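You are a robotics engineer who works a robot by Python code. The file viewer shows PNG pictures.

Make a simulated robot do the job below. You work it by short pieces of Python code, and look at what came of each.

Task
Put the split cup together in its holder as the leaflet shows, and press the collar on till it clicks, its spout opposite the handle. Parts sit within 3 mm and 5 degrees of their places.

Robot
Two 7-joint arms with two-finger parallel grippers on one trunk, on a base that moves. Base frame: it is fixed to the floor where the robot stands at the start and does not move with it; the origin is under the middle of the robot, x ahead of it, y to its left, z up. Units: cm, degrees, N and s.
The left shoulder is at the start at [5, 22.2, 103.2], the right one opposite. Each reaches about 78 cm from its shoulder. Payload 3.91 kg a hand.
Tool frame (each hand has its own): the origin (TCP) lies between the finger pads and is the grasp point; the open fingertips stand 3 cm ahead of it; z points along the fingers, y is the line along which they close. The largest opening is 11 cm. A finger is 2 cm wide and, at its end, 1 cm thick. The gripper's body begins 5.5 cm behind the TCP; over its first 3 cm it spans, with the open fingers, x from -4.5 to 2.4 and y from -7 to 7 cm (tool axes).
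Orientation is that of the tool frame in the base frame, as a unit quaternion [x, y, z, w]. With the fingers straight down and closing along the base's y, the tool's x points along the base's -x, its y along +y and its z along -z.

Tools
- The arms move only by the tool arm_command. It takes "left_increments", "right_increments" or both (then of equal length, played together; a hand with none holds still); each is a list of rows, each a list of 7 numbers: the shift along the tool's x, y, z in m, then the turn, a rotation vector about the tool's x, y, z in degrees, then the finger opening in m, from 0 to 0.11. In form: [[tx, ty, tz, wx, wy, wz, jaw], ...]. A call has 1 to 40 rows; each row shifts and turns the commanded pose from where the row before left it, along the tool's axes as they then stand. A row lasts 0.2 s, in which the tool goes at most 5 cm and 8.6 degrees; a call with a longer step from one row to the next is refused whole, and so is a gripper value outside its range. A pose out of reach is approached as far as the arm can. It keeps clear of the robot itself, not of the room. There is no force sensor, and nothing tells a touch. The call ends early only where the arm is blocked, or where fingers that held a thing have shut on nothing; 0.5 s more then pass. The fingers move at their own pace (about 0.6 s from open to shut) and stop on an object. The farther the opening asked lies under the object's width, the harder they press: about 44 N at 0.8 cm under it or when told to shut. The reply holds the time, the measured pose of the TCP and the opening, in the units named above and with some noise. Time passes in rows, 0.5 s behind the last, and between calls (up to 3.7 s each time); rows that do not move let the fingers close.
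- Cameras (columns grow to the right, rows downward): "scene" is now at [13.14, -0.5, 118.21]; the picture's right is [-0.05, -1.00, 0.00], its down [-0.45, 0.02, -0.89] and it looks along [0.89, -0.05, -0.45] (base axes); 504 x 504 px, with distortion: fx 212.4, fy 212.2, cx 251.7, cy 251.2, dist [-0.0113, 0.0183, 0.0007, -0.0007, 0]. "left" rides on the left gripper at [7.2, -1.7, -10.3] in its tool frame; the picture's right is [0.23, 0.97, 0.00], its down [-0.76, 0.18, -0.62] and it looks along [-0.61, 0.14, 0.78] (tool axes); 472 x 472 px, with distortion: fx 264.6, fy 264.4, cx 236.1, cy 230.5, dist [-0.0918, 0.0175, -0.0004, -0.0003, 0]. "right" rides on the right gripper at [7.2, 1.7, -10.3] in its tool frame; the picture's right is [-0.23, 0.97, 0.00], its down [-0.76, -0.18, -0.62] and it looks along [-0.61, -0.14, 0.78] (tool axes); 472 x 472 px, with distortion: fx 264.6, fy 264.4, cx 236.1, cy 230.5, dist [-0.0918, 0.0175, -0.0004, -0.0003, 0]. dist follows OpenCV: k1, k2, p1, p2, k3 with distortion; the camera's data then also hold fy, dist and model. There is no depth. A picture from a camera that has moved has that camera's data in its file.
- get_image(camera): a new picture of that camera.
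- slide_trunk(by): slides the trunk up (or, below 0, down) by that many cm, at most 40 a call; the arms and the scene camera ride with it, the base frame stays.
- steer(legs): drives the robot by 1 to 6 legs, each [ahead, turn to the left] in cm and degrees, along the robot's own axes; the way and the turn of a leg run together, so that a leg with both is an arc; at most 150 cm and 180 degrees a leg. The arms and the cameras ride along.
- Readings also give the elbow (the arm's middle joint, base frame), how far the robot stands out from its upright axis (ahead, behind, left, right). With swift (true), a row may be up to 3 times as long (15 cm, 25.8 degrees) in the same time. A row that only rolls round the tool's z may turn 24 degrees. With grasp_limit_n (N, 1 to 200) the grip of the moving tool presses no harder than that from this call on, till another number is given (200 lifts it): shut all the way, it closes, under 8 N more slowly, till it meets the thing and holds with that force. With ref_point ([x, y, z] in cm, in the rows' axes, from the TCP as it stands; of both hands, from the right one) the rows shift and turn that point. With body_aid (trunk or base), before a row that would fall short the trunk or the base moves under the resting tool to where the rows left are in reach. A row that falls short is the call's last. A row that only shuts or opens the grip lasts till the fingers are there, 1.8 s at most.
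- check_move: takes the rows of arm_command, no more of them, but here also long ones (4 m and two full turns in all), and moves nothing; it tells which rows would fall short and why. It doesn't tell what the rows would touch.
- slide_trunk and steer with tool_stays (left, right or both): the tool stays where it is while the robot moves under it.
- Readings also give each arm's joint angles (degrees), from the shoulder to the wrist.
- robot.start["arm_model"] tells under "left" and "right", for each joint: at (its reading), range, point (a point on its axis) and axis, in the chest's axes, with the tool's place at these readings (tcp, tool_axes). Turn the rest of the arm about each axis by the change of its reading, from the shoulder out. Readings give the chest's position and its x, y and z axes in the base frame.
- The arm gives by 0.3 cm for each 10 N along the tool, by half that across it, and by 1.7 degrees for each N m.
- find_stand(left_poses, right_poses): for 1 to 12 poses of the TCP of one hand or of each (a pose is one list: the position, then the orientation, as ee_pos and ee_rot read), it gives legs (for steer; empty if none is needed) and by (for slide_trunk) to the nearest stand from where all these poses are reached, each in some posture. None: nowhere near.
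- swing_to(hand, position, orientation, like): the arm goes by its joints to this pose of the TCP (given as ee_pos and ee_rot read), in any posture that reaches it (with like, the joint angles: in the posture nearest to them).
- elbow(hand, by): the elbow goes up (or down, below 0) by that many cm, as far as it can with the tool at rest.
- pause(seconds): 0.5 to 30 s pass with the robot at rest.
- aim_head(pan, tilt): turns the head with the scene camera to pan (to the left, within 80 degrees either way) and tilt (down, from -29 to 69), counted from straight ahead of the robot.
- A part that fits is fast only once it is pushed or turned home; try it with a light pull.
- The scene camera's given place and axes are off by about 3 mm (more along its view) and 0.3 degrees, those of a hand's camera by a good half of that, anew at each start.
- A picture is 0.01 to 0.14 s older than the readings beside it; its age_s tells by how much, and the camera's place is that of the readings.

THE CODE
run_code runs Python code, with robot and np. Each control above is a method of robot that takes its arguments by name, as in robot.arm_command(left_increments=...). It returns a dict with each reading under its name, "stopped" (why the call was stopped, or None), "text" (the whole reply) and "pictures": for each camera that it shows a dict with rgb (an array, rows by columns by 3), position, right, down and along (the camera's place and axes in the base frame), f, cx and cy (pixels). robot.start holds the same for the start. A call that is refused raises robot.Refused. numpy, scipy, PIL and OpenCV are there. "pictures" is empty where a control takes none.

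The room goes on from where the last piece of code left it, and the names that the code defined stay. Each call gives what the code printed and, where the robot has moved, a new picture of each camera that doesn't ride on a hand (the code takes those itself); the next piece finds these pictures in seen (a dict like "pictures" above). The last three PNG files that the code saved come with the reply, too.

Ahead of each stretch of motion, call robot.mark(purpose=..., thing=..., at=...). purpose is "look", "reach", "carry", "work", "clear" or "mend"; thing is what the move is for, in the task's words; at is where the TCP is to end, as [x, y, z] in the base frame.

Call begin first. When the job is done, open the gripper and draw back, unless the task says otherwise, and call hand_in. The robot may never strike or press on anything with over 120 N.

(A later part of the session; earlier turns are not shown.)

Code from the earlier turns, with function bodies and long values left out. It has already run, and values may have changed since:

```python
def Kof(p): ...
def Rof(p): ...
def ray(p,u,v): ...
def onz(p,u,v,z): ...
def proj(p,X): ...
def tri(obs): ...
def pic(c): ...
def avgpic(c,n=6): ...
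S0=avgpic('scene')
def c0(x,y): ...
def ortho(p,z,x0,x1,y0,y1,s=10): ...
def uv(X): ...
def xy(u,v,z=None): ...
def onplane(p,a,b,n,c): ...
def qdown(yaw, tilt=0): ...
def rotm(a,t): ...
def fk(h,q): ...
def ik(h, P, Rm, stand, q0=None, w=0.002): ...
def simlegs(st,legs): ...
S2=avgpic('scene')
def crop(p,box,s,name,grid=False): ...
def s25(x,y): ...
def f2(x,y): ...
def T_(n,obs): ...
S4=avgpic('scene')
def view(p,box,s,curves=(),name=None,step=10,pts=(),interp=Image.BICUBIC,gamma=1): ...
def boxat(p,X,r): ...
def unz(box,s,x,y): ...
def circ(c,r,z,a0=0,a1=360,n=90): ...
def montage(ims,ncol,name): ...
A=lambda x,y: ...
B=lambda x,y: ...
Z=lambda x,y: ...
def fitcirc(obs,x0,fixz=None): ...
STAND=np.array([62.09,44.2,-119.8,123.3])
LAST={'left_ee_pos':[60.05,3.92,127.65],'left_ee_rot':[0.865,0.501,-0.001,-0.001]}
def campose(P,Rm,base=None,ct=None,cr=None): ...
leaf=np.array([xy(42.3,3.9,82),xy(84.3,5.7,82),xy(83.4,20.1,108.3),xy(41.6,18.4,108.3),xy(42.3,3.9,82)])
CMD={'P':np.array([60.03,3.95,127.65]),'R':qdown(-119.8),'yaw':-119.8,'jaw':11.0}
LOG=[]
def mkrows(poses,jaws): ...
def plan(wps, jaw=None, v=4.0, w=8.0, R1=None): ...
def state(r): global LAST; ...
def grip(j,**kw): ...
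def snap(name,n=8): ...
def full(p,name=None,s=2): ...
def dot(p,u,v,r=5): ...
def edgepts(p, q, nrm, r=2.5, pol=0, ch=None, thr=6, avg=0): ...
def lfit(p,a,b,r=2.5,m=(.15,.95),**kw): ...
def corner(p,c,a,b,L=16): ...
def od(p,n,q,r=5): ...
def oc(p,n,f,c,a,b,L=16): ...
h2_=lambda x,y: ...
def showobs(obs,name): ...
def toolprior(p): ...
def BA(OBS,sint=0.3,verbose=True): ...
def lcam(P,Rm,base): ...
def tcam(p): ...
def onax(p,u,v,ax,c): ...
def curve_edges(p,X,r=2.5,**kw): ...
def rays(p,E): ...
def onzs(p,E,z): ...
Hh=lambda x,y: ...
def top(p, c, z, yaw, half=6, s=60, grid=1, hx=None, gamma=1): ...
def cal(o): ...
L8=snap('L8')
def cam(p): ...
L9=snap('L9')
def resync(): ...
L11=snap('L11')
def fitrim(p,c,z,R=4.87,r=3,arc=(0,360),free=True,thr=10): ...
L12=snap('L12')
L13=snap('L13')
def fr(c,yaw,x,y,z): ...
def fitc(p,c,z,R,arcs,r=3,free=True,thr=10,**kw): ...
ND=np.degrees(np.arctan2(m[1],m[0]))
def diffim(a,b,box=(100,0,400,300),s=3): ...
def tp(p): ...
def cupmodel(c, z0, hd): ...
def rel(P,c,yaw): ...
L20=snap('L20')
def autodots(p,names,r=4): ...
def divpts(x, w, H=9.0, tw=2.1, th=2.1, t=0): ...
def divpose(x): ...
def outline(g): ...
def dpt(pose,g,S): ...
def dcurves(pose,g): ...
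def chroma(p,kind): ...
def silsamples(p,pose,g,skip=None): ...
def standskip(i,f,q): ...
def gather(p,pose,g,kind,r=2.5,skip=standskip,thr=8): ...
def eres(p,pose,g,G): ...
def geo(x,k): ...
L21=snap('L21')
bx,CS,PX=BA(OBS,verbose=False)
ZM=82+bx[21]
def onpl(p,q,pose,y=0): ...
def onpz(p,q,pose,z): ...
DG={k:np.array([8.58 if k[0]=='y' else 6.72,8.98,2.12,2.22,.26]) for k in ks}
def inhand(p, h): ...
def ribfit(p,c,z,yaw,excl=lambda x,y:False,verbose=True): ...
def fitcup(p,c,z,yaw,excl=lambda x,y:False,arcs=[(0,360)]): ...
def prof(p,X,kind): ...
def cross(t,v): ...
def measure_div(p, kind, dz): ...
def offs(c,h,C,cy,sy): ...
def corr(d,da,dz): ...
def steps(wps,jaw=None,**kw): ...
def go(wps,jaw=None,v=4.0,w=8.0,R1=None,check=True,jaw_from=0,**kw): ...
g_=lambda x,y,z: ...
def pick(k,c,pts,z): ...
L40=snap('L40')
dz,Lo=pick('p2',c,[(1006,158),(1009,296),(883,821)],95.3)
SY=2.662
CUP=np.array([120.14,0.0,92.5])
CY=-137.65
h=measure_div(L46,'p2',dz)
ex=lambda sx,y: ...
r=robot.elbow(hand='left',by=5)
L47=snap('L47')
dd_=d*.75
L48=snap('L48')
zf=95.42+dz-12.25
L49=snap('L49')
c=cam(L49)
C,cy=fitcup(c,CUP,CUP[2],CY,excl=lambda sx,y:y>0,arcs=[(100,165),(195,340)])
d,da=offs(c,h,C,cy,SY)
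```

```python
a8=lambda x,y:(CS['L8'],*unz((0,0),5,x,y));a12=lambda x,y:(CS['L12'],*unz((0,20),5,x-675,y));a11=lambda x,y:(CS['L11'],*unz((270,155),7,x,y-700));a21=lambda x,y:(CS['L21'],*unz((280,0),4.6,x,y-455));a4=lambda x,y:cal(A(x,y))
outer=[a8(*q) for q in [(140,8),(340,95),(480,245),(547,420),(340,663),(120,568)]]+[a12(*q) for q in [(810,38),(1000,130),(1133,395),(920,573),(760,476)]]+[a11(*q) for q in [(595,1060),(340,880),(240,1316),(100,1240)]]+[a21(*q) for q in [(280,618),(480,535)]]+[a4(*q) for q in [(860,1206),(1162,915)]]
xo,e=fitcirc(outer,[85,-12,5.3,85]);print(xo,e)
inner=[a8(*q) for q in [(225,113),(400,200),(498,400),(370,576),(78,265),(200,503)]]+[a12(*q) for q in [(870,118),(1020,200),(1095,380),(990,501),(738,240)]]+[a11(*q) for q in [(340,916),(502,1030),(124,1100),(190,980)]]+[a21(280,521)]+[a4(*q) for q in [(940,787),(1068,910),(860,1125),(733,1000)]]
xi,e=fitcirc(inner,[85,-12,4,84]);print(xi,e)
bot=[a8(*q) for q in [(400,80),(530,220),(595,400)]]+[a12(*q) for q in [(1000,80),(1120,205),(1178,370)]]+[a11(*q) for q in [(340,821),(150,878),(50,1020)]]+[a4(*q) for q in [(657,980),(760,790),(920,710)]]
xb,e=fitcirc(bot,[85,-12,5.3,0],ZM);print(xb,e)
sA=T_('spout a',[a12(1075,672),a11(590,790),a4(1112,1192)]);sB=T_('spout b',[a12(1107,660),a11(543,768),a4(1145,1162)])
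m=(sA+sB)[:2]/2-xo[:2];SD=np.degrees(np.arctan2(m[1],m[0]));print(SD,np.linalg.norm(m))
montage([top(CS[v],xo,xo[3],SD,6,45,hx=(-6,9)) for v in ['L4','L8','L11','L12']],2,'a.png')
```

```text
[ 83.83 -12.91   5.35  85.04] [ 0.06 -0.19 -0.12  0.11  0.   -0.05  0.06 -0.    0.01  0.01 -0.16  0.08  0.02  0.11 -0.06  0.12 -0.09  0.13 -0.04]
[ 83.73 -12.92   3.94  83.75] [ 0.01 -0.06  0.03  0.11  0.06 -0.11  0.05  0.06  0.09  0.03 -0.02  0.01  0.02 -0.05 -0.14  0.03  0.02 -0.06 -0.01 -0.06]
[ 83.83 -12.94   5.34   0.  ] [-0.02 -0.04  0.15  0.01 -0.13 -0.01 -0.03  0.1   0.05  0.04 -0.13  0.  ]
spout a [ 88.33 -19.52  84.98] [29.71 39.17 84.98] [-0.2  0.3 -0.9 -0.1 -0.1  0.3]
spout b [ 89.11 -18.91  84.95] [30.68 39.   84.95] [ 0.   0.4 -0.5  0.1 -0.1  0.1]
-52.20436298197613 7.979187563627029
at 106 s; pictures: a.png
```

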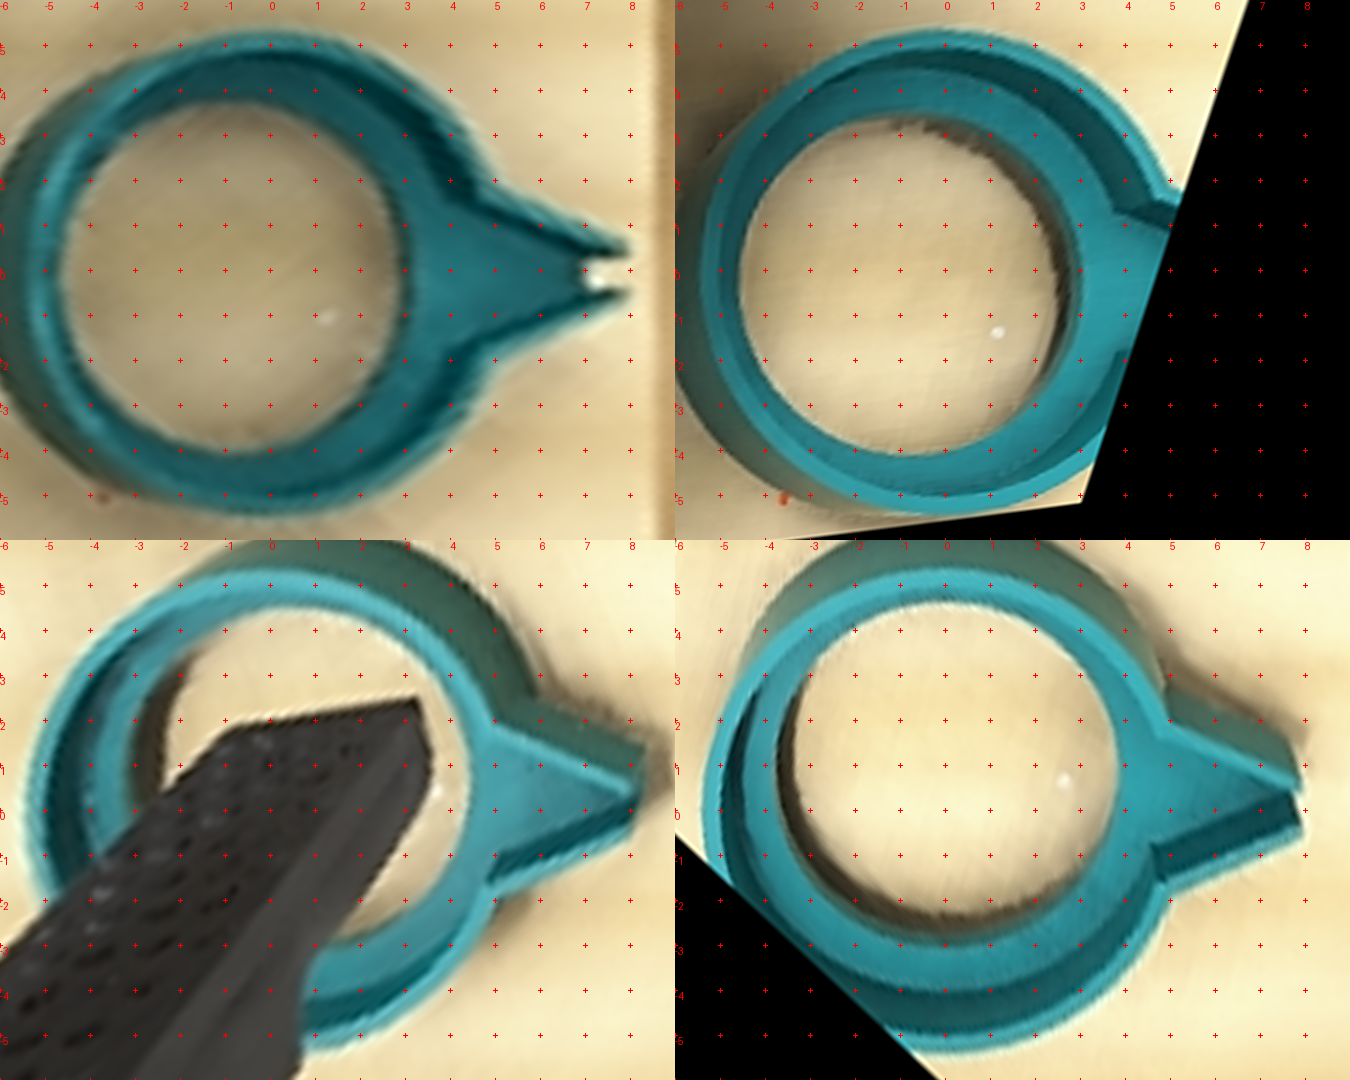

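```python
robot.mark(purpose='clear',thing='the second pink divider',at=[122.1,-2.2,101])
steps([corr([0,-.16],0,.1)],jaw=0.6);L50=snap('L50')
assert LAST['left_finger_gap']>0.42
P0=CMD['P'].copy();COL=np.array([83.82,-12.92,85.0])
robot.mark(purpose='reach',thing='the collar',at=[83.8,-12.9,86.0])
go([(P0+[0,0,4.5],CMD['yaw']),(xy(58,39,102.5),-120),(xy(34,33,99),-62),((83.76,-13.0,92.5),-52.2)],jaw=11,jaw_from=3,v=4.5,w=8.4);L51=snap('L51');c=cam(L51)
full(L51,'a.png',2.5)
def teal(p):
    a=p['rgb'].astype(float);q=dict(p);q['rgb']=np.dstack([a[...,2]-a[...,0]]*3);return q
xo=fitc(teal(c),COL,85.0,5.36,[(SD+25,SD+335)],pol=-1);top(c,xo,85,SD,6,80,hx=(-6,9)).save('b.png')
print(c['tP'])
def clearance(q):
    C_=rotm([0,0,1],np.radians(STAND[2]));pts=fk('left',q)[2]@C_.T+[STAND[0],STAND[1],STAND[3]]
    E=np.linspace(leaf[2],leaf[3],60);A_=np.r_[np.linspace(pts[1],pts[3],30),np.linspace(pts[3],pts[5],30)]
    return np.linalg.norm(A_[:,None]-E[None],axis=2).min().round(1),uv(pts[3]).round()
q=LAST['left_joint angles'];print(clearance(q),clearance(ik('left',[83.8,-12.9,86],qdown(-52.2).as_matrix(),STAND,q)[0]))
print([clearance(p['rd']['left_joint angles'])[0] for p in LOG])
```

```text
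t 107.1 stop None P [122.13  -2.08  96.01] err [0.06 0.11 0.08] rerr [0.11 0.04 0.25] gap 0.55 
   q [91.4, 109.9, -110.5, 54.9, 100.9, -74.2, -74.4] elbow [ 66.78  12.13 122.21] chest [62.11, 44.17, 123.33]
t 110.5 stop None P [ 83.86 -12.99  92.4 ] err [ 0.1   0.01 -0.1 ] rerr [-0.21  0.1  -0.35] gap 11.0 
   q [71.8, 79.5, -91.5, 91.2, 86.2, -70.9, 80.2] elbow [ 53.84  20.77 121.4 ] chest [62.12, 44.16, 123.33]
circle [83.844, -12.896, 5.414] 155 0.004
[ 83.8  -12.94  92.39]
(np.float64(10.8), array([ 54.,  20., 121.])) (np.float64(8.3), array([ 52.,  21., 119.]))
[np.float64(23.4), np.float64(22.8), np.float64(20.1), np.float64(17.8), np.float64(13.2), np.float64(7.8), np.float64(7.8), np.float64(15.0), np.float64(15.4), np.float64(14.4), np.float64(9.6), np.float64(9.5), np.float64(11.1), np.float64(9.4), np.float64(8.0), np.float64(7.8), np.float64(15.5), np.float64(13.1), np.float64(11.4), np.float64(11.4), np.float64(15.3), np.float64(15.2), np.float64(14.9), np.float64(10.5), np.float64(10.5), np.float64(14.1), np.float64(12.5), np.float64(12.5), np.float64(14.6), np.float64(14.2), np.float64(9.2), np.float64(9.2), np.float64(15.4), np.float64(14.0), np.float64(14.0), np.float64(14.4), np.float64(14.0), np.float64(8.6), np.float64(8.6), np.float64(15.1), np.float64(13.6), np.float64(13.5), np.float64(12.6), np.float64(16.1), np.float64(15.7), np.float64(11.7), np.float64(11.7), np.float64(10.8)]
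at 110 s; pictures: scene, a.png, b.png
```

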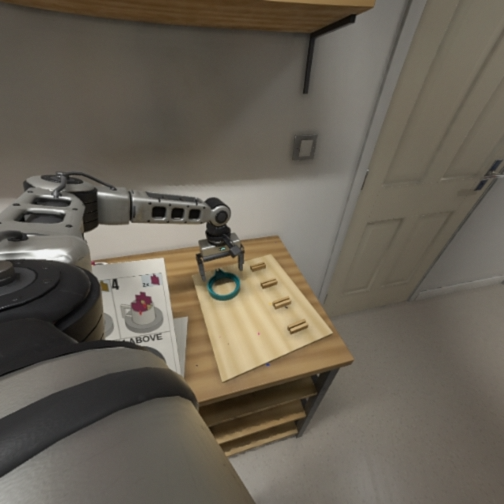

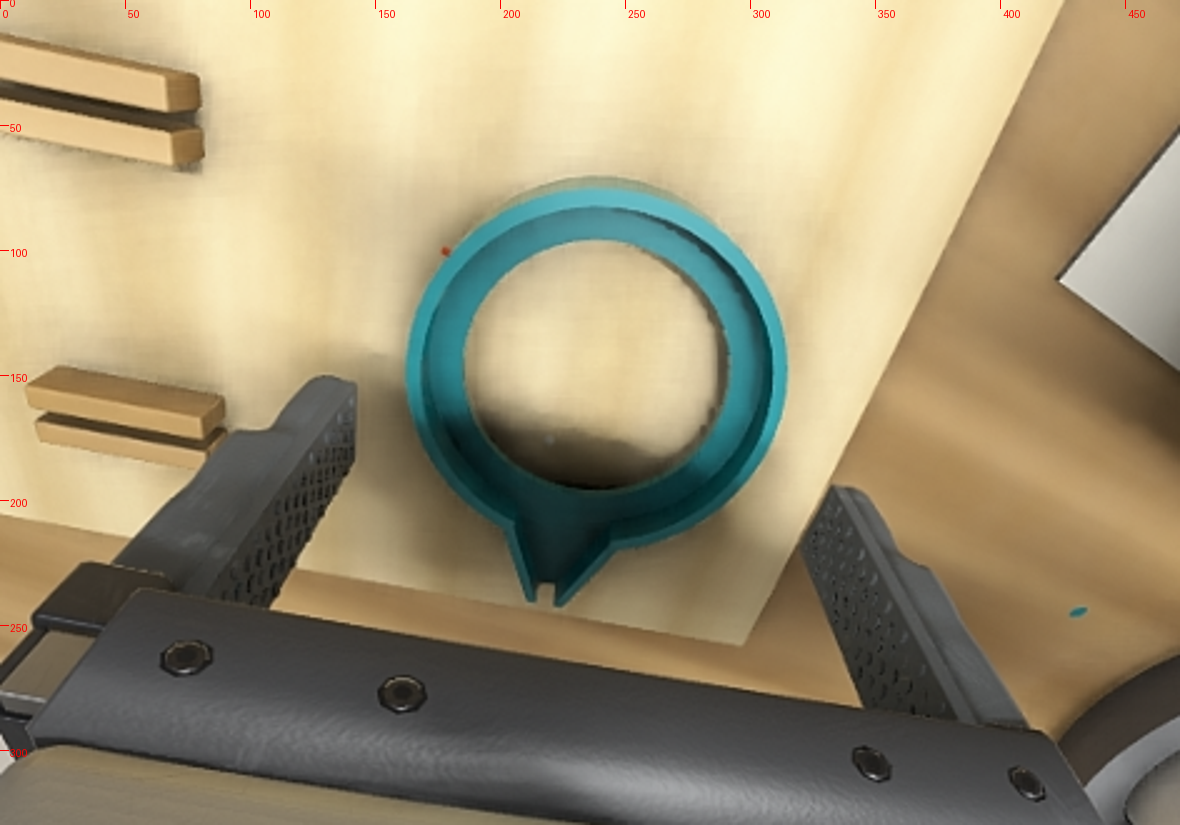

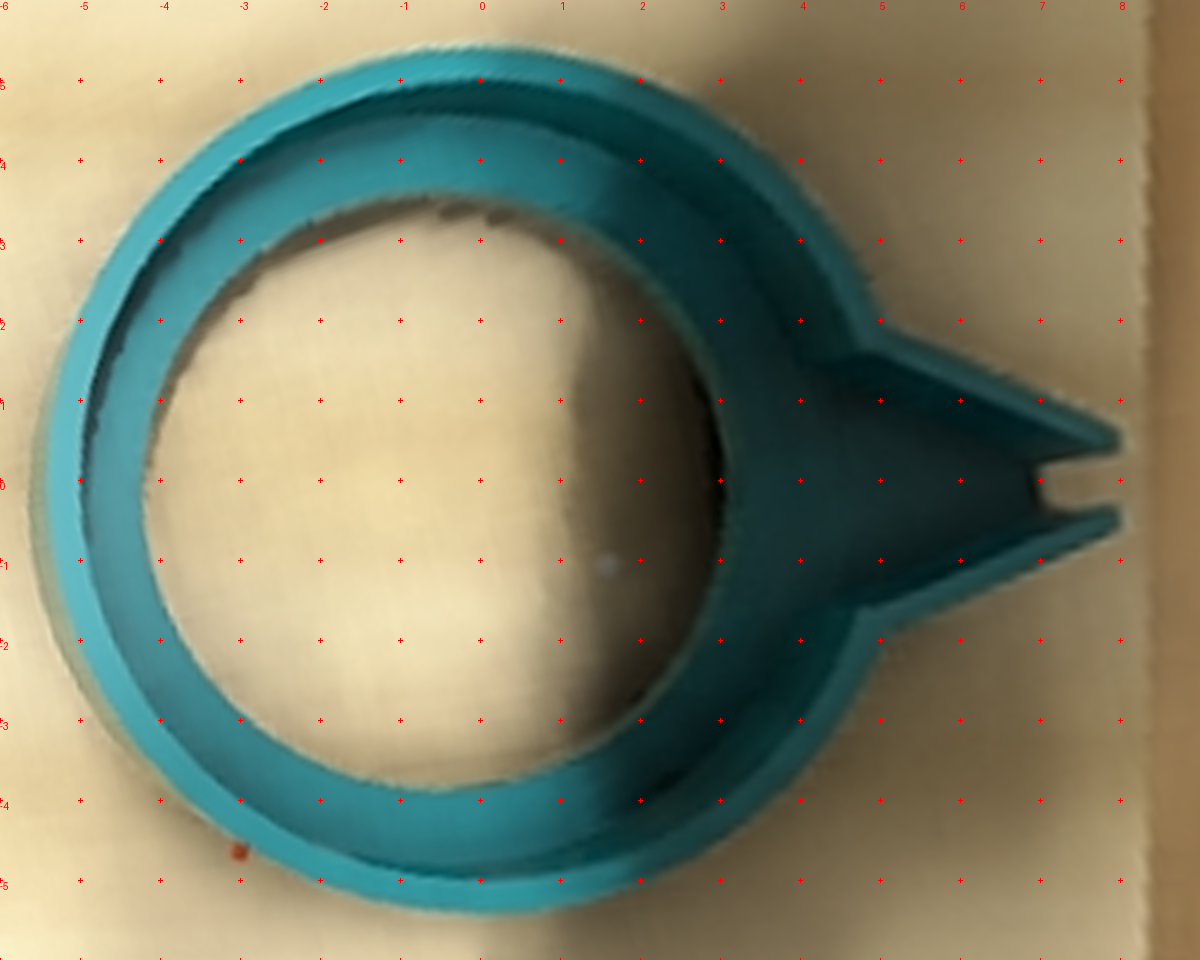

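```python
def toolxy(c,X): return c['tR'].T@(np.array(X)-c['tP'])
e=toolxy(c,[xo[0],xo[1],85]);print(e)
sh=c['tR']@[e[0],e[1]-.02,0]
go([(np.r_[CMD['P'][:2]+sh[:2]*.8,88.55],-52.3)],v=2.5);L52=snap('L52');c=cam(L52)
xo=fitc(teal(c),COL,85.0,5.40,[(SD+60,SD+75),(SD+125,SD+235),(SD+290,SD+305)],pol=-1);e=toolxy(c,[xo[0],xo[1],85]);print(e)
view(c,(100,60,380,290),4.5,[circ(xo,xo[2],85)],name='a.png')
```

```text
[-0.    0.05  7.39]
t 111.4 stop None P [ 83.72 -12.82  88.48] err [-0.06  0.17 -0.07] rerr [-0.1   0.05  0.01] gap 11.0 
   q [72.8, 76.7, -99.4, 87.9, 86.8, -63.8, 79.5] elbow [ 52.21  20.68 120.44] chest [62.06, 44.22, 123.28]
circle [83.87, -12.825, 5.383] 70 0.004
[-0.02  0.08  3.48]
at 111 s; pictures: scene, a.png
```

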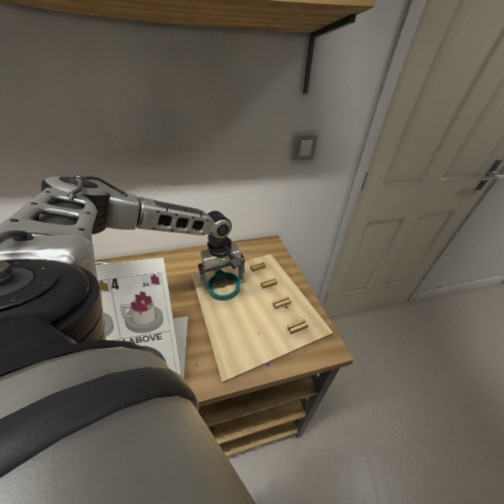

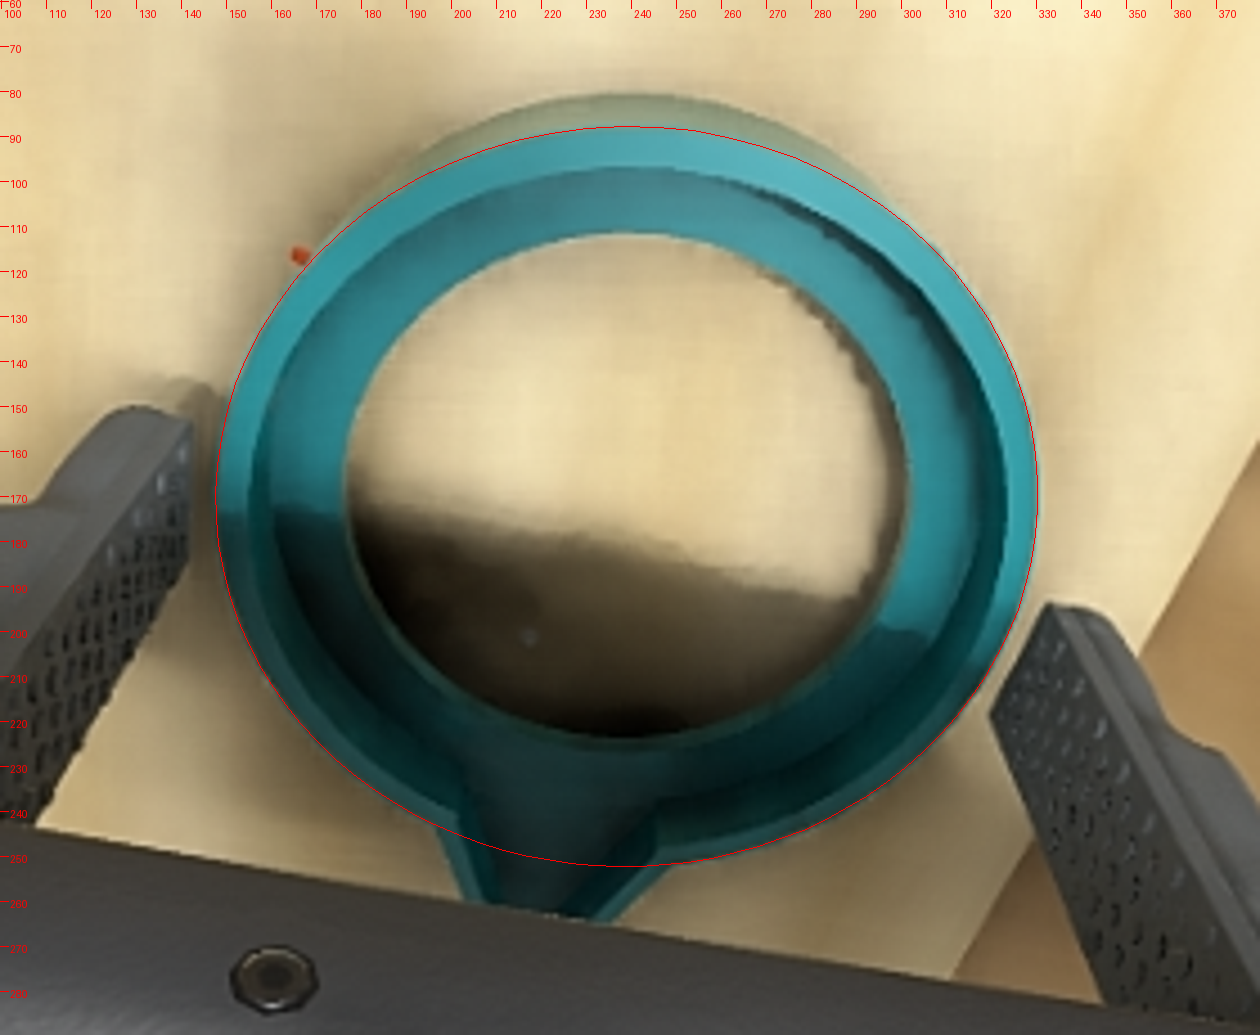

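```python
sh=c['tR']@[-.02,.06,0];Pc=CMD['P'][:2]+sh[:2]
steps([((*Pc,88.4),-52.3),((*Pc,88.1),-52.3),((*Pc,87.65),-52.3)]);L53=snap('L53');c=cam(L53)
xo=fitc(teal(c),COL,85.0,5.40,[(SD+125,SD+235)],pol=-1);e=toolxy(c,[xo[0],xo[1],85]);print(e)
view(c,(100,60,380,290),4.5,name='a.png')
```

```text
t 112.3 stop None P [ 83.83 -12.98  87.64] err [-0.01 -0.01 -0.01] rerr [-0.1   0.05  0.01] gap 11.0 
   q [71.5, 76.1, -99.6, 86.9, 86.8, -62.4, 79.2] elbow [ 51.98  20.71 120.42] chest [62.05, 44.21, 123.28]
circle [83.808, -12.925, 5.392] 54 0.003
[ 0.05 -0.05  2.6 ]
at 112 s; pictures: scene, a.png
```

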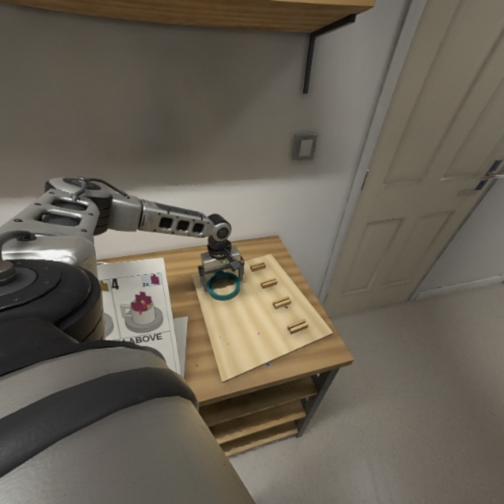

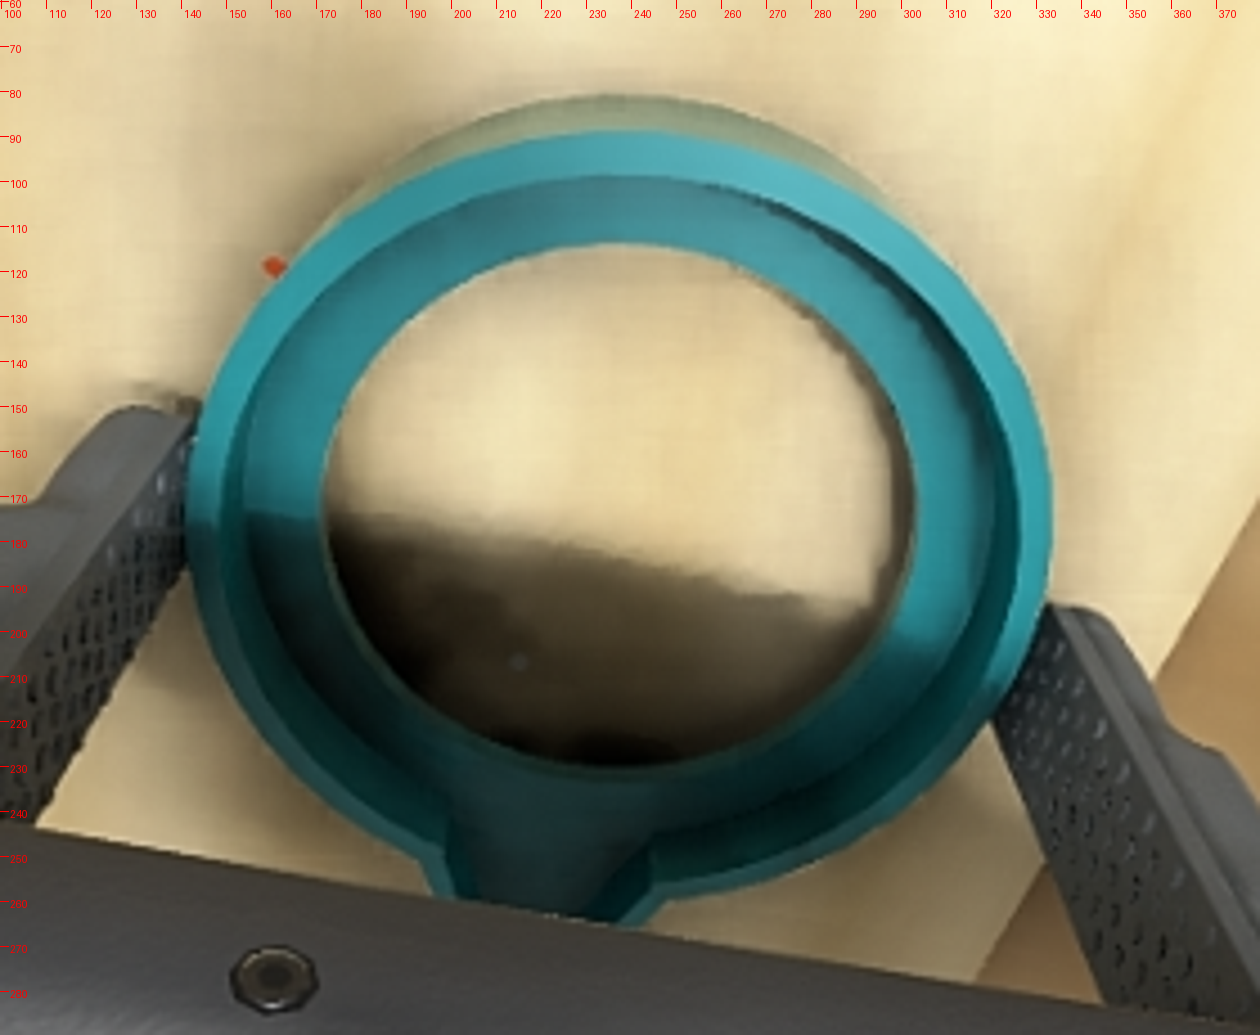

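```python
sh=c['tR']@[.03,-.04,0];Pc=CMD['P'][:2]+sh[:2]
steps([((*Pc,87.0),-52.3),((*Pc,86.35),-52.3),((*Pc,85.98),-52.3)]);L54=snap('L54')
grip(0);L55=snap('L55');c55=cam(L55)
xo=fitc(teal(c55),COL,85.0,5.40,[(SD+110,SD+250)],pol=-1);e=toolxy(c55,[xo[0],xo[1],85]);print(e)
montage([view(c55,(100,60,380,300),2.4),diffim(L54,L55,(100,60,380,300),2.4)],2,'a.png')
```

```text
t 113.3 stop None P [ 83.9  -12.87  85.96] err [ 0.11  0.1  -0.02] rerr [-0.05  0.15  0.16] gap 11.0 
   q [69.5, 74.6, -100.1, 85.0, 86.9, -59.9, 79.0] elbow [ 51.81  21.02 119.58] chest [62.05, 44.24, 123.28]
t 114.3 stop None P [ 83.9  -12.9   85.94] err [ 0.11  0.07 -0.04] rerr [-0.05  0.15  0.16] gap 10.68 
   q [69.5, 74.6, -100.1, 85.0, 86.8, -59.9, 79.0] elbow [ 51.47  20.92 119.5 ] chest [62.05, 44.21, 123.28]
circle [83.953, -12.92, 5.407] 70 0.003
[-0.07  0.03  0.96]
at 114 s; pictures: scene, a.png
```

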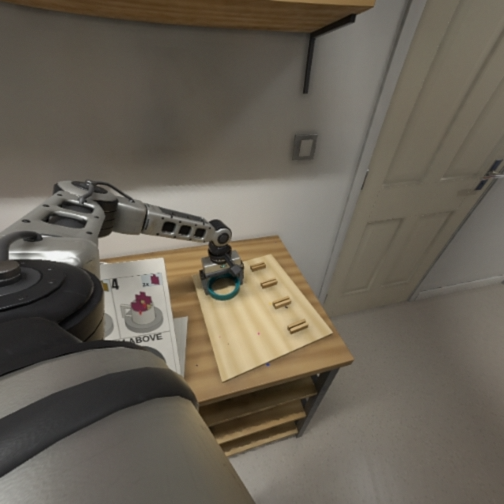

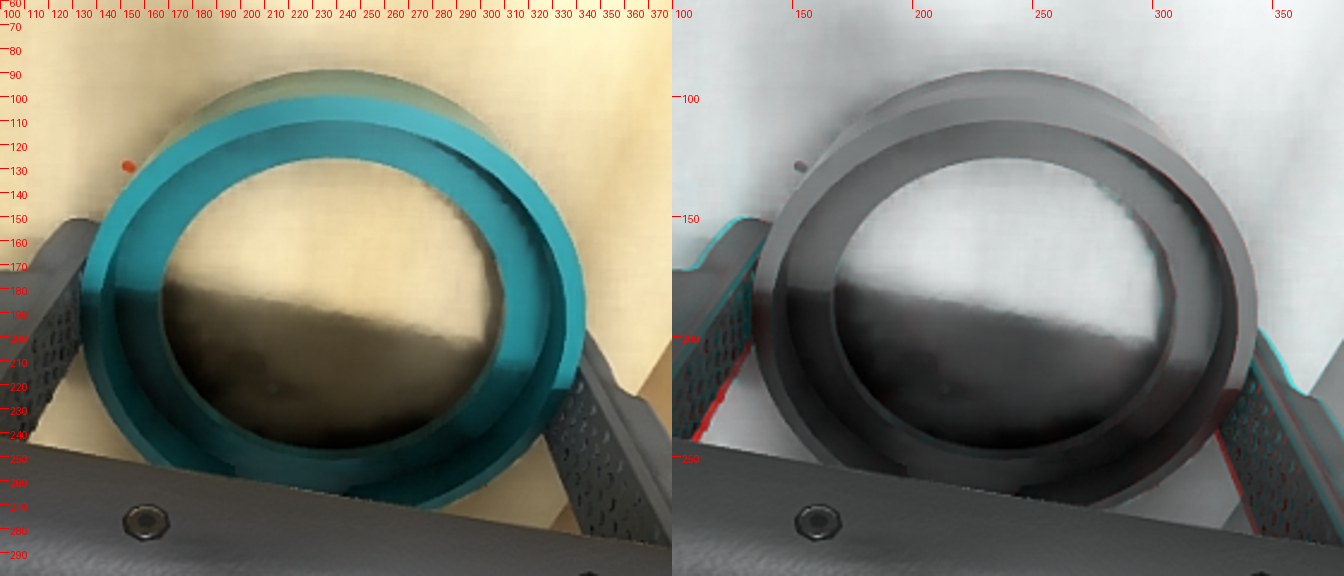

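```python
CUP=np.array([120.18,0.0,92.48]);CY=-137.7;EC=e.copy()
robot.mark(purpose='carry',thing='the collar onto the cup',at=[120.2,0.0,94.7])
P0=CMD['P'].copy()
go([(P0+[0,0,2.5],-52.3),(xy(33,32.5,92),-62)],v=3.5);L56=snap('L56');c=cam(L56)
def collar_in_hand(c):
    X=c['tP']+c['tR']@EC;y=CMD['yaw'];xo=fitc(teal(c),X,X[2],5.40,[(y+110,y+250)],pol=-1);e=toolxy(c,[xo[0],xo[1],X[2]]);print('collar in hand',np.round(e,3).tolist(),round(xo[2],3));return e,xo[2]
e,R_=collar_in_hand(c)
diffim(L55,L56,(100,60,380,300),2.4).save('c.png')
assert np.linalg.norm(e-EC)<.1 and abs(R_-5.407)<.05
tgt=fr(CUP,CY,EC[0],-EC[1],99.0)+[-.07,-.09,0]
go([(xy(45,35.5,99),-92),(xy(60,37,100.8),-127),(tgt,CY)],v=3.5,w=7.5);L57=snap('L57');c=cam(L57)
e,R_=collar_in_hand(c)
view(c,(100,0,380,290),4,[circ(CUP,4.89,CUP[2]),circ(CUP,4.49,CUP[2]),(circ(PX['hc'],8.02,84.7),1)],name='a.png')
top(c,CUP,CUP[2],CY,5.5,80).save('b.png')
```

```text
t 115.6 stop None P [ 88.06 -12.04  91.95] err [ 0.03  0.05 -0.05] rerr [ 0.    0.   -0.15] gap 10.68 
   q [73.7, 85.3, -95.9, 91.9, 87.8, -67.8, 64.9] elbow [ 56.58  19.42 122.1 ] chest [62.05, 44.2, 123.28]
circle [88.116, -12.05, 5.402] 70 0.003
collar in hand [-0.062, 0.031, 0.956] 5.402
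t 118.6 stop None P [120.19   0.15  98.72] err [ 0.05  0.17 -0.28] rerr [-0.02  0.36 -0.26] gap 10.68 
   q [84.1, 117.7, -100.4, 68.9, 97.9, -76.6, -67.8] elbow [ 69.16   8.95 124.44] chest [62.14, 44.27, 123.39]
circle [120.156, 0.091, 5.414] 70 0.003
collar in hand [-0.082, 0.028, 0.956] 5.414
at 119 s; pictures: scene, c.png, a.png, b.png
```

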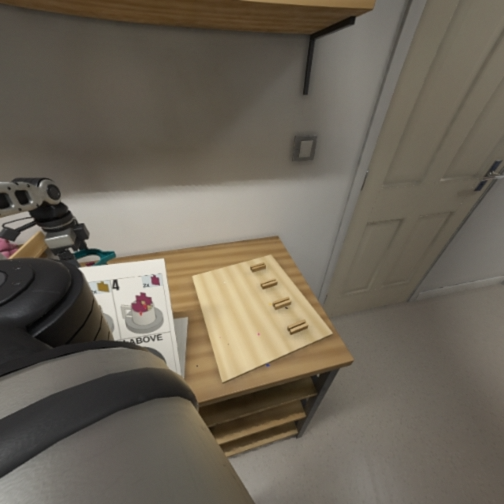

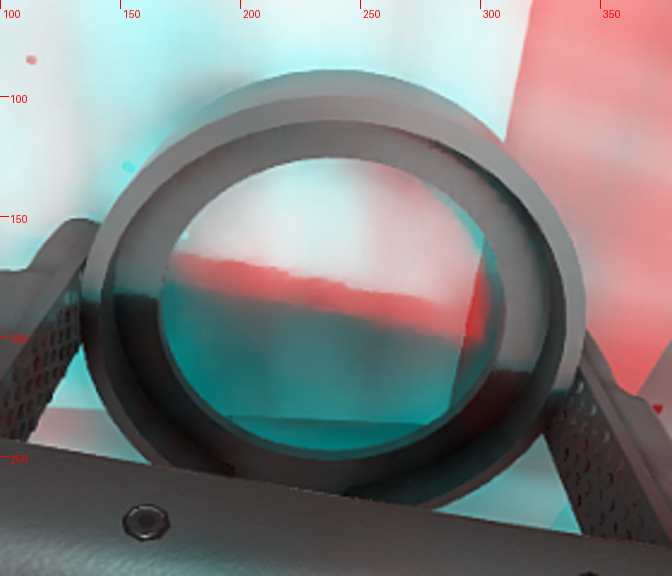

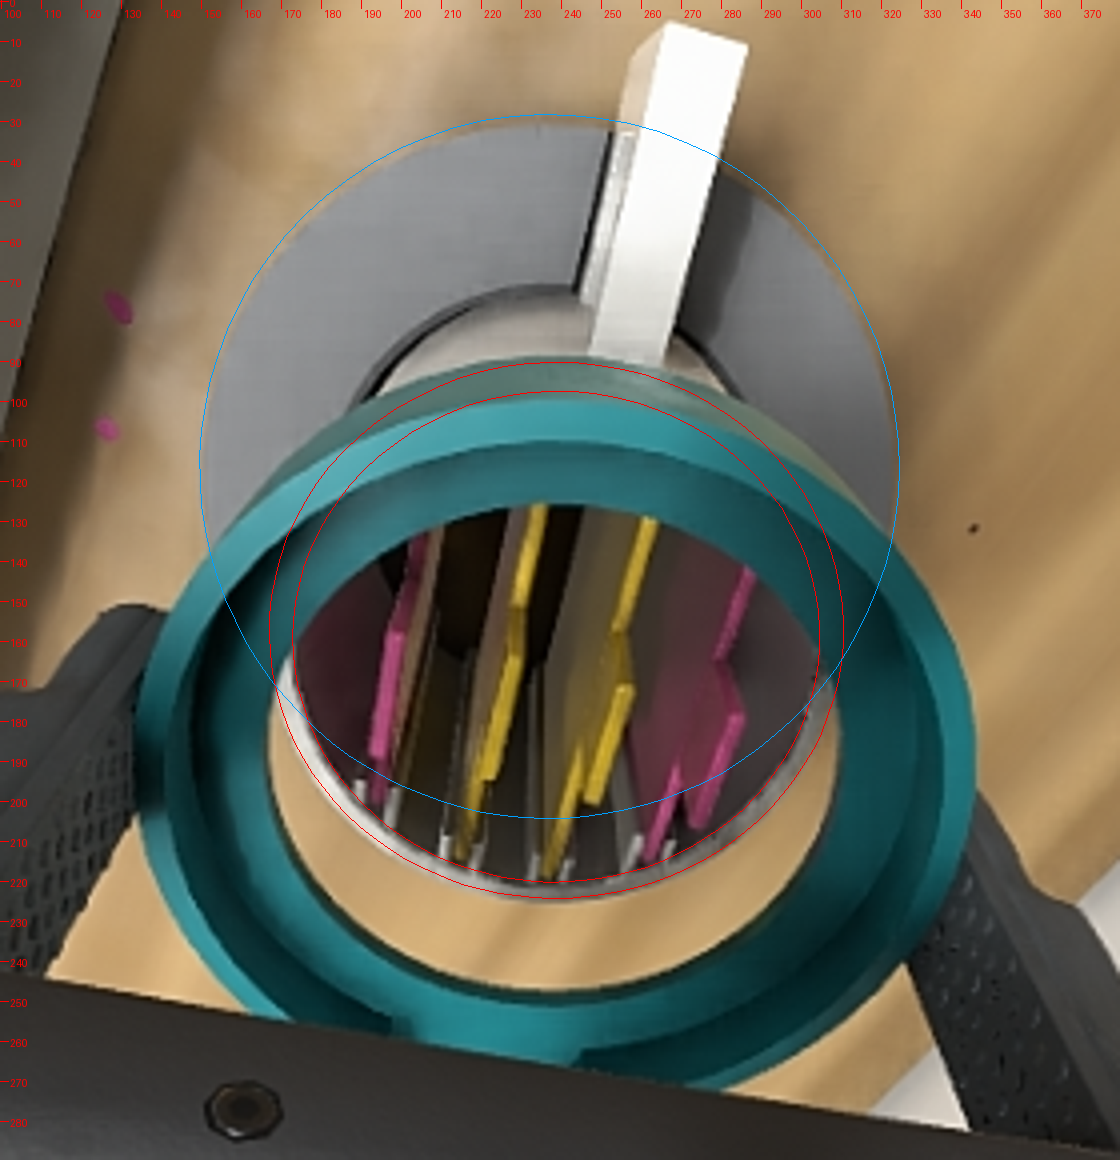

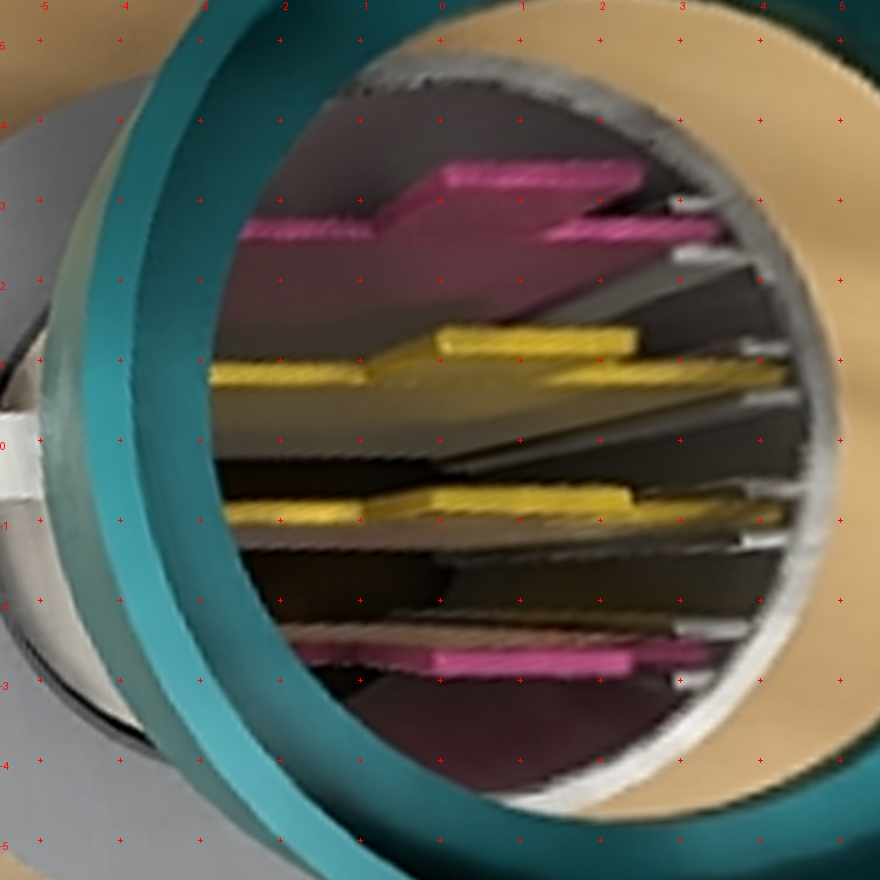

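```python
def handle_meas(c,C,cy,z):
    # tip distance and side positions of the handle's top face in the frame (C,cy+180)
    g=dict(c);out=[]
    def edge(P0,P1,nv):
        X=np.array([fr(C,cy+180,*p,z) for p in np.linspace(P0,P1,14)]);X2=np.array([fr(C,cy+180,*(p+.01*np.array(nv)),z) for p in np.linspace(P0,P1,14)])
        q=proj(c,X);n=proj(c,X2)-q;n/=np.linalg.norm(n,axis=1)[:,None];e,s=edgepts(c,q,n,5,pol=-1,ch=[0,0,1]);W=onzs(c,e[s>8],z)
        return np.median([rel(w,C,cy+180) for w in W],0)
    tip=edge([9.45,-.35],[9.45,.35],[1,0])[0];a=edge([8.2,.6],[9.1,.6],[0,1])[1];b=edge([8.2,-.6],[9.1,-.6],[0,-1])[1]
    print('handle tip %.3f centre %.3f width %.3f'%(tip,(a+b)/2,a-b));return np.array([tip,(a+b)/2])
HM=[]
for p,arcs,ex in [(L48,[(120,165),(195,370)],lambda sx,y:(y>1 and sx>0) or (y>2.5)),(L20,[(0,360)],lambda sx,y:False),(L40,[(15,165),(195,305)],lambda sx,y:(y<0 and sx>0) or (-2.5<y<-1 and sx<0))]:
    cc=cam(p);C,cy=fitcup(cc,CUP,CUP[2],CY,excl=ex,arcs=arcs);HM.append(handle_meas(cc,C,cy,C[2]-1.93))
HM=np.mean(HM,0)
print('now')
xi=fitc(c,CUP,CUP[2],4.49,[(CY+50,CY+100),(CY-80,CY-48),(CY-5,CY+5),(CY+19,CY+28),(CY-28,CY-19)],pol=1,free=False)
C,cy=fitcup(c,CUP,CUP[2],CY,excl=lambda sx,y:sx<0,arcs=[(-70,-15),(40,90)]) if False else (None,None)
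xo=fitc(teal(c),CUP,CUP[2],4.89,[(CY-68,CY+88)],pol=-1)
dy,_,sc=ribfit(c,CUP,CUP[2],CY,lambda sx,y:sx<0)
hm=handle_meas(c,CUP,CY,CUP[2]-1.93)
hh=fitc(teal(c),PX['hc'],84.7,8.02,[(ND+10,ND+85),(ND-85,ND-20)],pol=-1)
X=c['tP']+c['tR']@np.r_[EC[:2],3.36]
print('inner',rel(xi,CUP,CY),'outer',rel(xo,CUP,CY),'handle',-(hm-HM),'holder',rel(hh,CUP,CY),'collar',rel(X,CUP,CY),X[2])
cc=cam(L48);C,cy=fitcup(cc,CUP,CUP[2],CY,excl=lambda sx,y:(y>1 and sx>0) or (y>2.5),arcs=[(120,165),(195,370)]);print('holder rel cup',rel(fitc(teal(cc),PX['hc'],84.7,8.02,[(ND+10,ND+110),(ND-110,ND-20)],pol=-1),C,cy))
```

```text
circle [120.201, -0.051, 4.892] 106 0.006
ribs 12 dy -0.019 dyaw -0.06 scale 0.0016 res 0.006 width 0.205
cup [120.19, -0.035, 92.489] -137.76
Traceback (most recent call last):
  File "code72", line 9, in handle_meas
    tip=edge([9.45,-.35],[9.45,.35],[1,0])[0];a=edge([8.2,.6],[9.1,.6],[0,1])[1];b=edge([8.2,-.6],[9.1,-.6],[0,-1])[1]
        ~~~~^^^^^^^^^^^^^^^^^^^^^^^^^^^^^^
  File "code72", line 7, in edge
    q=proj(c,X);n=proj(c,X2)-q;n/=np.linalg.norm(n,axis=1)[:,None];e,s=edgepts(c,q,n,5,pol=-1,ch=[0,0,1]);W=onzs(c,e[s>8],z)
                                                                                                            ~~~~^^^^^^^^^^^^
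  File "code22", line 19, in onzs
    d=rays(p,E);return p['position']+d*((z-p['position'][2])/d[:,2])[:,None]
  File "code22", line 17, in rays
    n=cv2.undistortPoints(np.array(E,float).reshape(-1,1,2),Kof(p),np.array(p['dist'],float)).reshape(-1,2);return np.c_[n,np.ones(len(n))]@Rof(p)
      ~~~~~~~~~~~~~~~~~~~^^^^^^^^^^^^^^^^^^^^^^^^^^^^^^^^^^^^^^^^^^^^^^^^^^^^^^^^^^^^^^^^^^^^
cv2.error: OpenCV(4.12.0) /io/opencv/modules/calib3d/src/undistort.dispatch.cpp:347: error: (-215:Assertion failed) CV_IS_MAT(_src) && CV_IS_MAT(_dst) && (_src->rows == 1 || _src->cols == 1) && (_dst->rows == 1 || _dst->cols == 1) && _src->cols + _src->rows - 1 == _dst->rows + _dst->cols - 1 && (CV_MAT_TYPE(_src->type) == CV_32FC2 || CV_MAT_TYPE(_src->type) == CV_64FC2) && (CV_MAT_TYPE(_dst->type) == CV_32FC2 || CV_MAT_TYPE(_dst->type) == CV_64FC2) in function 'cvUndistortPointsInternal'
at 119 s; pictures: none, as the robot has not moved
```

```python
HM=[]
for p,c0_,yw in [(L20,CUP,-138.2),(L13,PX['cupB'],-2.6),(L8,PX['cupA'],34.7)]:
    try:
        cc=cam(p);C,cy=fitcup(cc,c0_,c0_[2],yw);HM.append(handle_meas(cc,C,cy,C[2]-1.93))
    except Exception as ee: print('fail')
HM=np.mean(HM,0)
print('now')
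xi=fitc(c,CUP,CUP[2],4.49,[(CY+50,CY+100),(CY-80,CY-48),(CY-5,CY+5),(CY+19,CY+28),(CY-28,CY-19)],pol=1,free=False)
xo=fitc(teal(c),CUP,CUP[2],4.89,[(CY-68,CY+88)],pol=-1)
dy,_,sc=ribfit(c,CUP,CUP[2],CY,lambda sx,y:sx<0)
hm=handle_meas(c,CUP,CY,CUP[2]-1.93)
hh=fitc(teal(c),PX['hc'],84.7,8.02,[(ND+10,ND+85),(ND-85,ND-20)],pol=-1)
X=c['tP']+c['tR']@np.r_[EC[:2],3.36]
print('inner',rel(xi,CUP,CY),'outer',rel(xo,CUP,CY),'handle',-(hm-HM),'holder',rel(hh,CUP,CY),'collar',rel(X,CUP,CY),X[2])
cc=cam(L48);C,cy=fitcup(cc,CUP,CUP[2],CY,excl=lambda sx,y:(y>1 and sx>0) or (y>2.5),arcs=[(120,165),(195,370)]);print('holder rel cup',rel(fitc(teal(cc),PX['hc'],84.7,8.02,[(ND+10,ND+110),(ND-110,ND-20)],pol=-1),C,cy))
```

```text
circle [120.071, 0.09, 4.892] 178 0.006
ribs 16 dy -0.022 dyaw 0.05 scale 0.0001 res 0.007 width 0.220
cup [120.057, 0.109, 92.488] -138.15
handle tip 9.394 centre 0.096 width 1.477
circle [106.421, -6.112, 4.906] 179 0.007
ribs 16 dy -0.004 dyaw 0.04 scale -0.0007 res 0.006 width 0.220
cup [106.397, -6.121, 91.291] -2.56
handle tip 9.390 centre -0.032 width 1.228
circle [74.441, 2.179, 4.888] 178 0.007
ribs 16 dy -0.011 dyaw 0.09 scale -0.0002 res 0.006 width 0.195
cup [74.449, 2.172, 92.162] 34.79
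handle tip 9.384 centre -0.025 width 1.207
now
circle [120.103, -0.045, 4.49] 65 0.029
circle [120.079, -0.079, 4.862] 78 0.005
ribs 8 dy 0.082 dyaw -1.87 scale 0.0002 res 0.005 width 0.185
handle tip 9.232 centre 0.004 width 1.212
circle [120.0, -0.005, 7.974] 65 0.004
inner [ 0.09 -0.02] outer [ 0.13 -0.01] handle [0.16 0.01] holder [ 0.14 -0.12] collar [-0.07 -0.08] 95.45905894487821
circle [120.201, -0.051, 4.892] 106 0.006
ribs 12 dy -0.019 dyaw -0.06 scale 0.0016 res 0.006 width 0.205
cup [120.19, -0.035, 92.489] -137.76
circle [120.109, 0.038, 8.001] 95 0.006
holder rel cup [ 0.01 -0.11]
at 119 s; pictures: none, as the robot has not moved
```

```python
def colmeas(p):
    c=cam(p);e,R_=collar_in_hand(c)
    hh=fitc(teal(c),PX['hc'],84.7,8.02,[(ND+10,ND+72),(ND-75,ND-22)],pol=-1);k=8.0/hh[2];o=c['position'];Hc=o+(np.r_[hh[:2],84.7]-o)*k
    X=c['tP']+c['tR']@np.r_[EC[:2],3.36];cu=rel(Hc,CUP,CY)-[.01,-.11];dzc=Hc[2]-84.7
    try: hm=-(handle_meas(c,CUP,CY,CUP[2]-1.93+dzc)-[9.39,-.03])
    except Exception: hm=cu
    d=rel(X,CUP,CY)-(cu+hm)/2;print('cup by holder',cu,'by handle',hm,'collar off',np.round(d,3).tolist(),'height',round(X[2]-CUP[2]-dzc,2),'dzc',round(dzc,2));return c,d
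go([corr([-.17,-.06],0,-2.65)],v=1.4);L58=snap('L58');c,d=colmeas(L58)
view(c,(100,0,380,290),4,[circ(CUP,4.89,CUP[2]),circ(CUP,4.49,CUP[2])],name='a.png')
ribfit(c,CUP,CUP[2],CY,lambda sx,y:sx<0)
xo=fitc(teal(c),CUP,CUP[2],4.89,[(CY-25,CY+35)],pol=-1,free=False);print(rel(xo,CUP,CY))
```

```text
t 119.5 stop None P [120.06  -0.18  96.21] err [ 0.    0.   -0.14] rerr [-0.02  0.36 -0.15] gap 10.68 
   q [85.5, 115.9, -105.7, 67.5, 99.3, -72.7, -67.9] elbow [ 68.78  10.08 123.8 ] chest [62.04, 44.08, 123.25]
circle [120.021, -0.23, 5.417] 70 0.004
collar in hand [-0.087, 0.028, 0.956] 5.417
circle [120.076, 0.026, 7.979] 57 0.005
cup by holder [0.07 0.03] by handle [0.07 0.03] collar off [0.175, 0.039] height 0.51 dzc -0.06
ribs 7 dy 0.086 dyaw -1.21 scale -0.0026 res 0.007 width 0.200
circle [120.196, -0.033, 4.89] 30 0.006
[0.01 0.03]
at 119 s; pictures: scene, a.png
```

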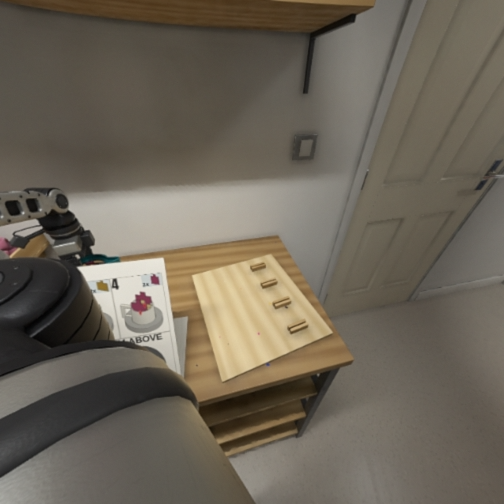

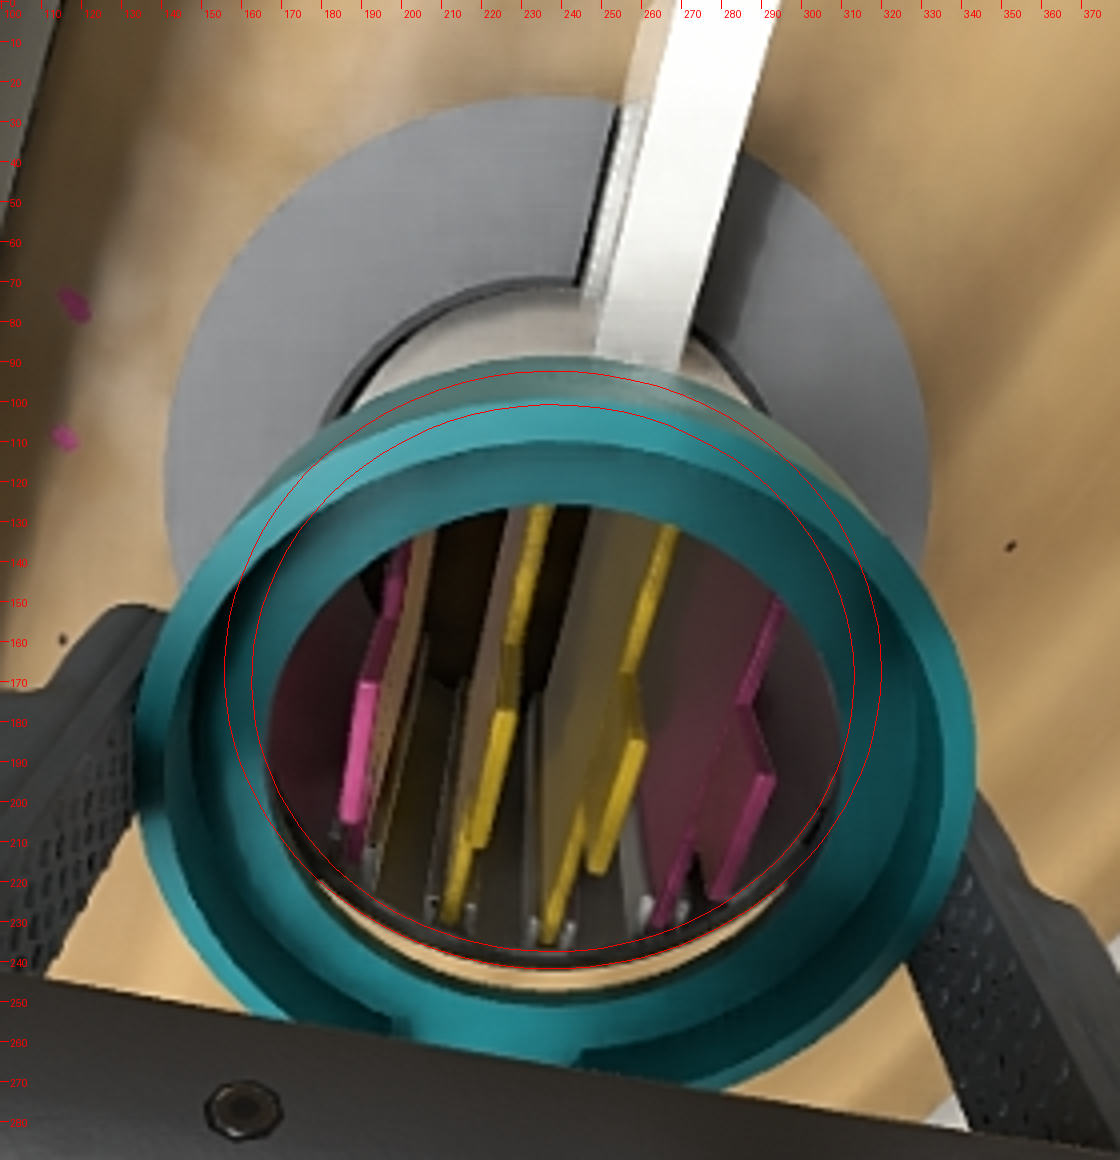

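```python
dd_=np.array([.125,.025])
steps([corr(dd_,0,-.1),corr(dd_,0,-.3),corr(dd_,0,-.6),corr(dd_,0,-.95)]);L59=snap('L59');c,d=colmeas(L59)
montage([view(c,(100,0,380,290),2.4),diffim(L58,L59,(100,0,380,290),2.4)],2,'a.png')
```

```text
t 120.6 stop None P [120.08  -0.04  95.32] err [-0.05  0.04 -0.08] rerr [-0.02  0.36 -0.15] gap 10.68 
   q [86.2, 115.4, -108.1, 66.6, 100.1, -71.1, -68.6] elbow [ 68.14   9.91 123.07] chest [62.05, 44.07, 123.25]
circle [120.089, -0.118, 5.417] 70 0.004
collar in hand [-0.087, 0.028, 0.956] 5.417
circle [120.01, 0.044, 7.998] 57 0.004
cup by holder [ 0.09 -0.04] by handle [ 0.09 -0.04] collar off [0.031, 0.066] height -0.49 dzc -0.0
at 121 s; pictures: scene, a.png
```

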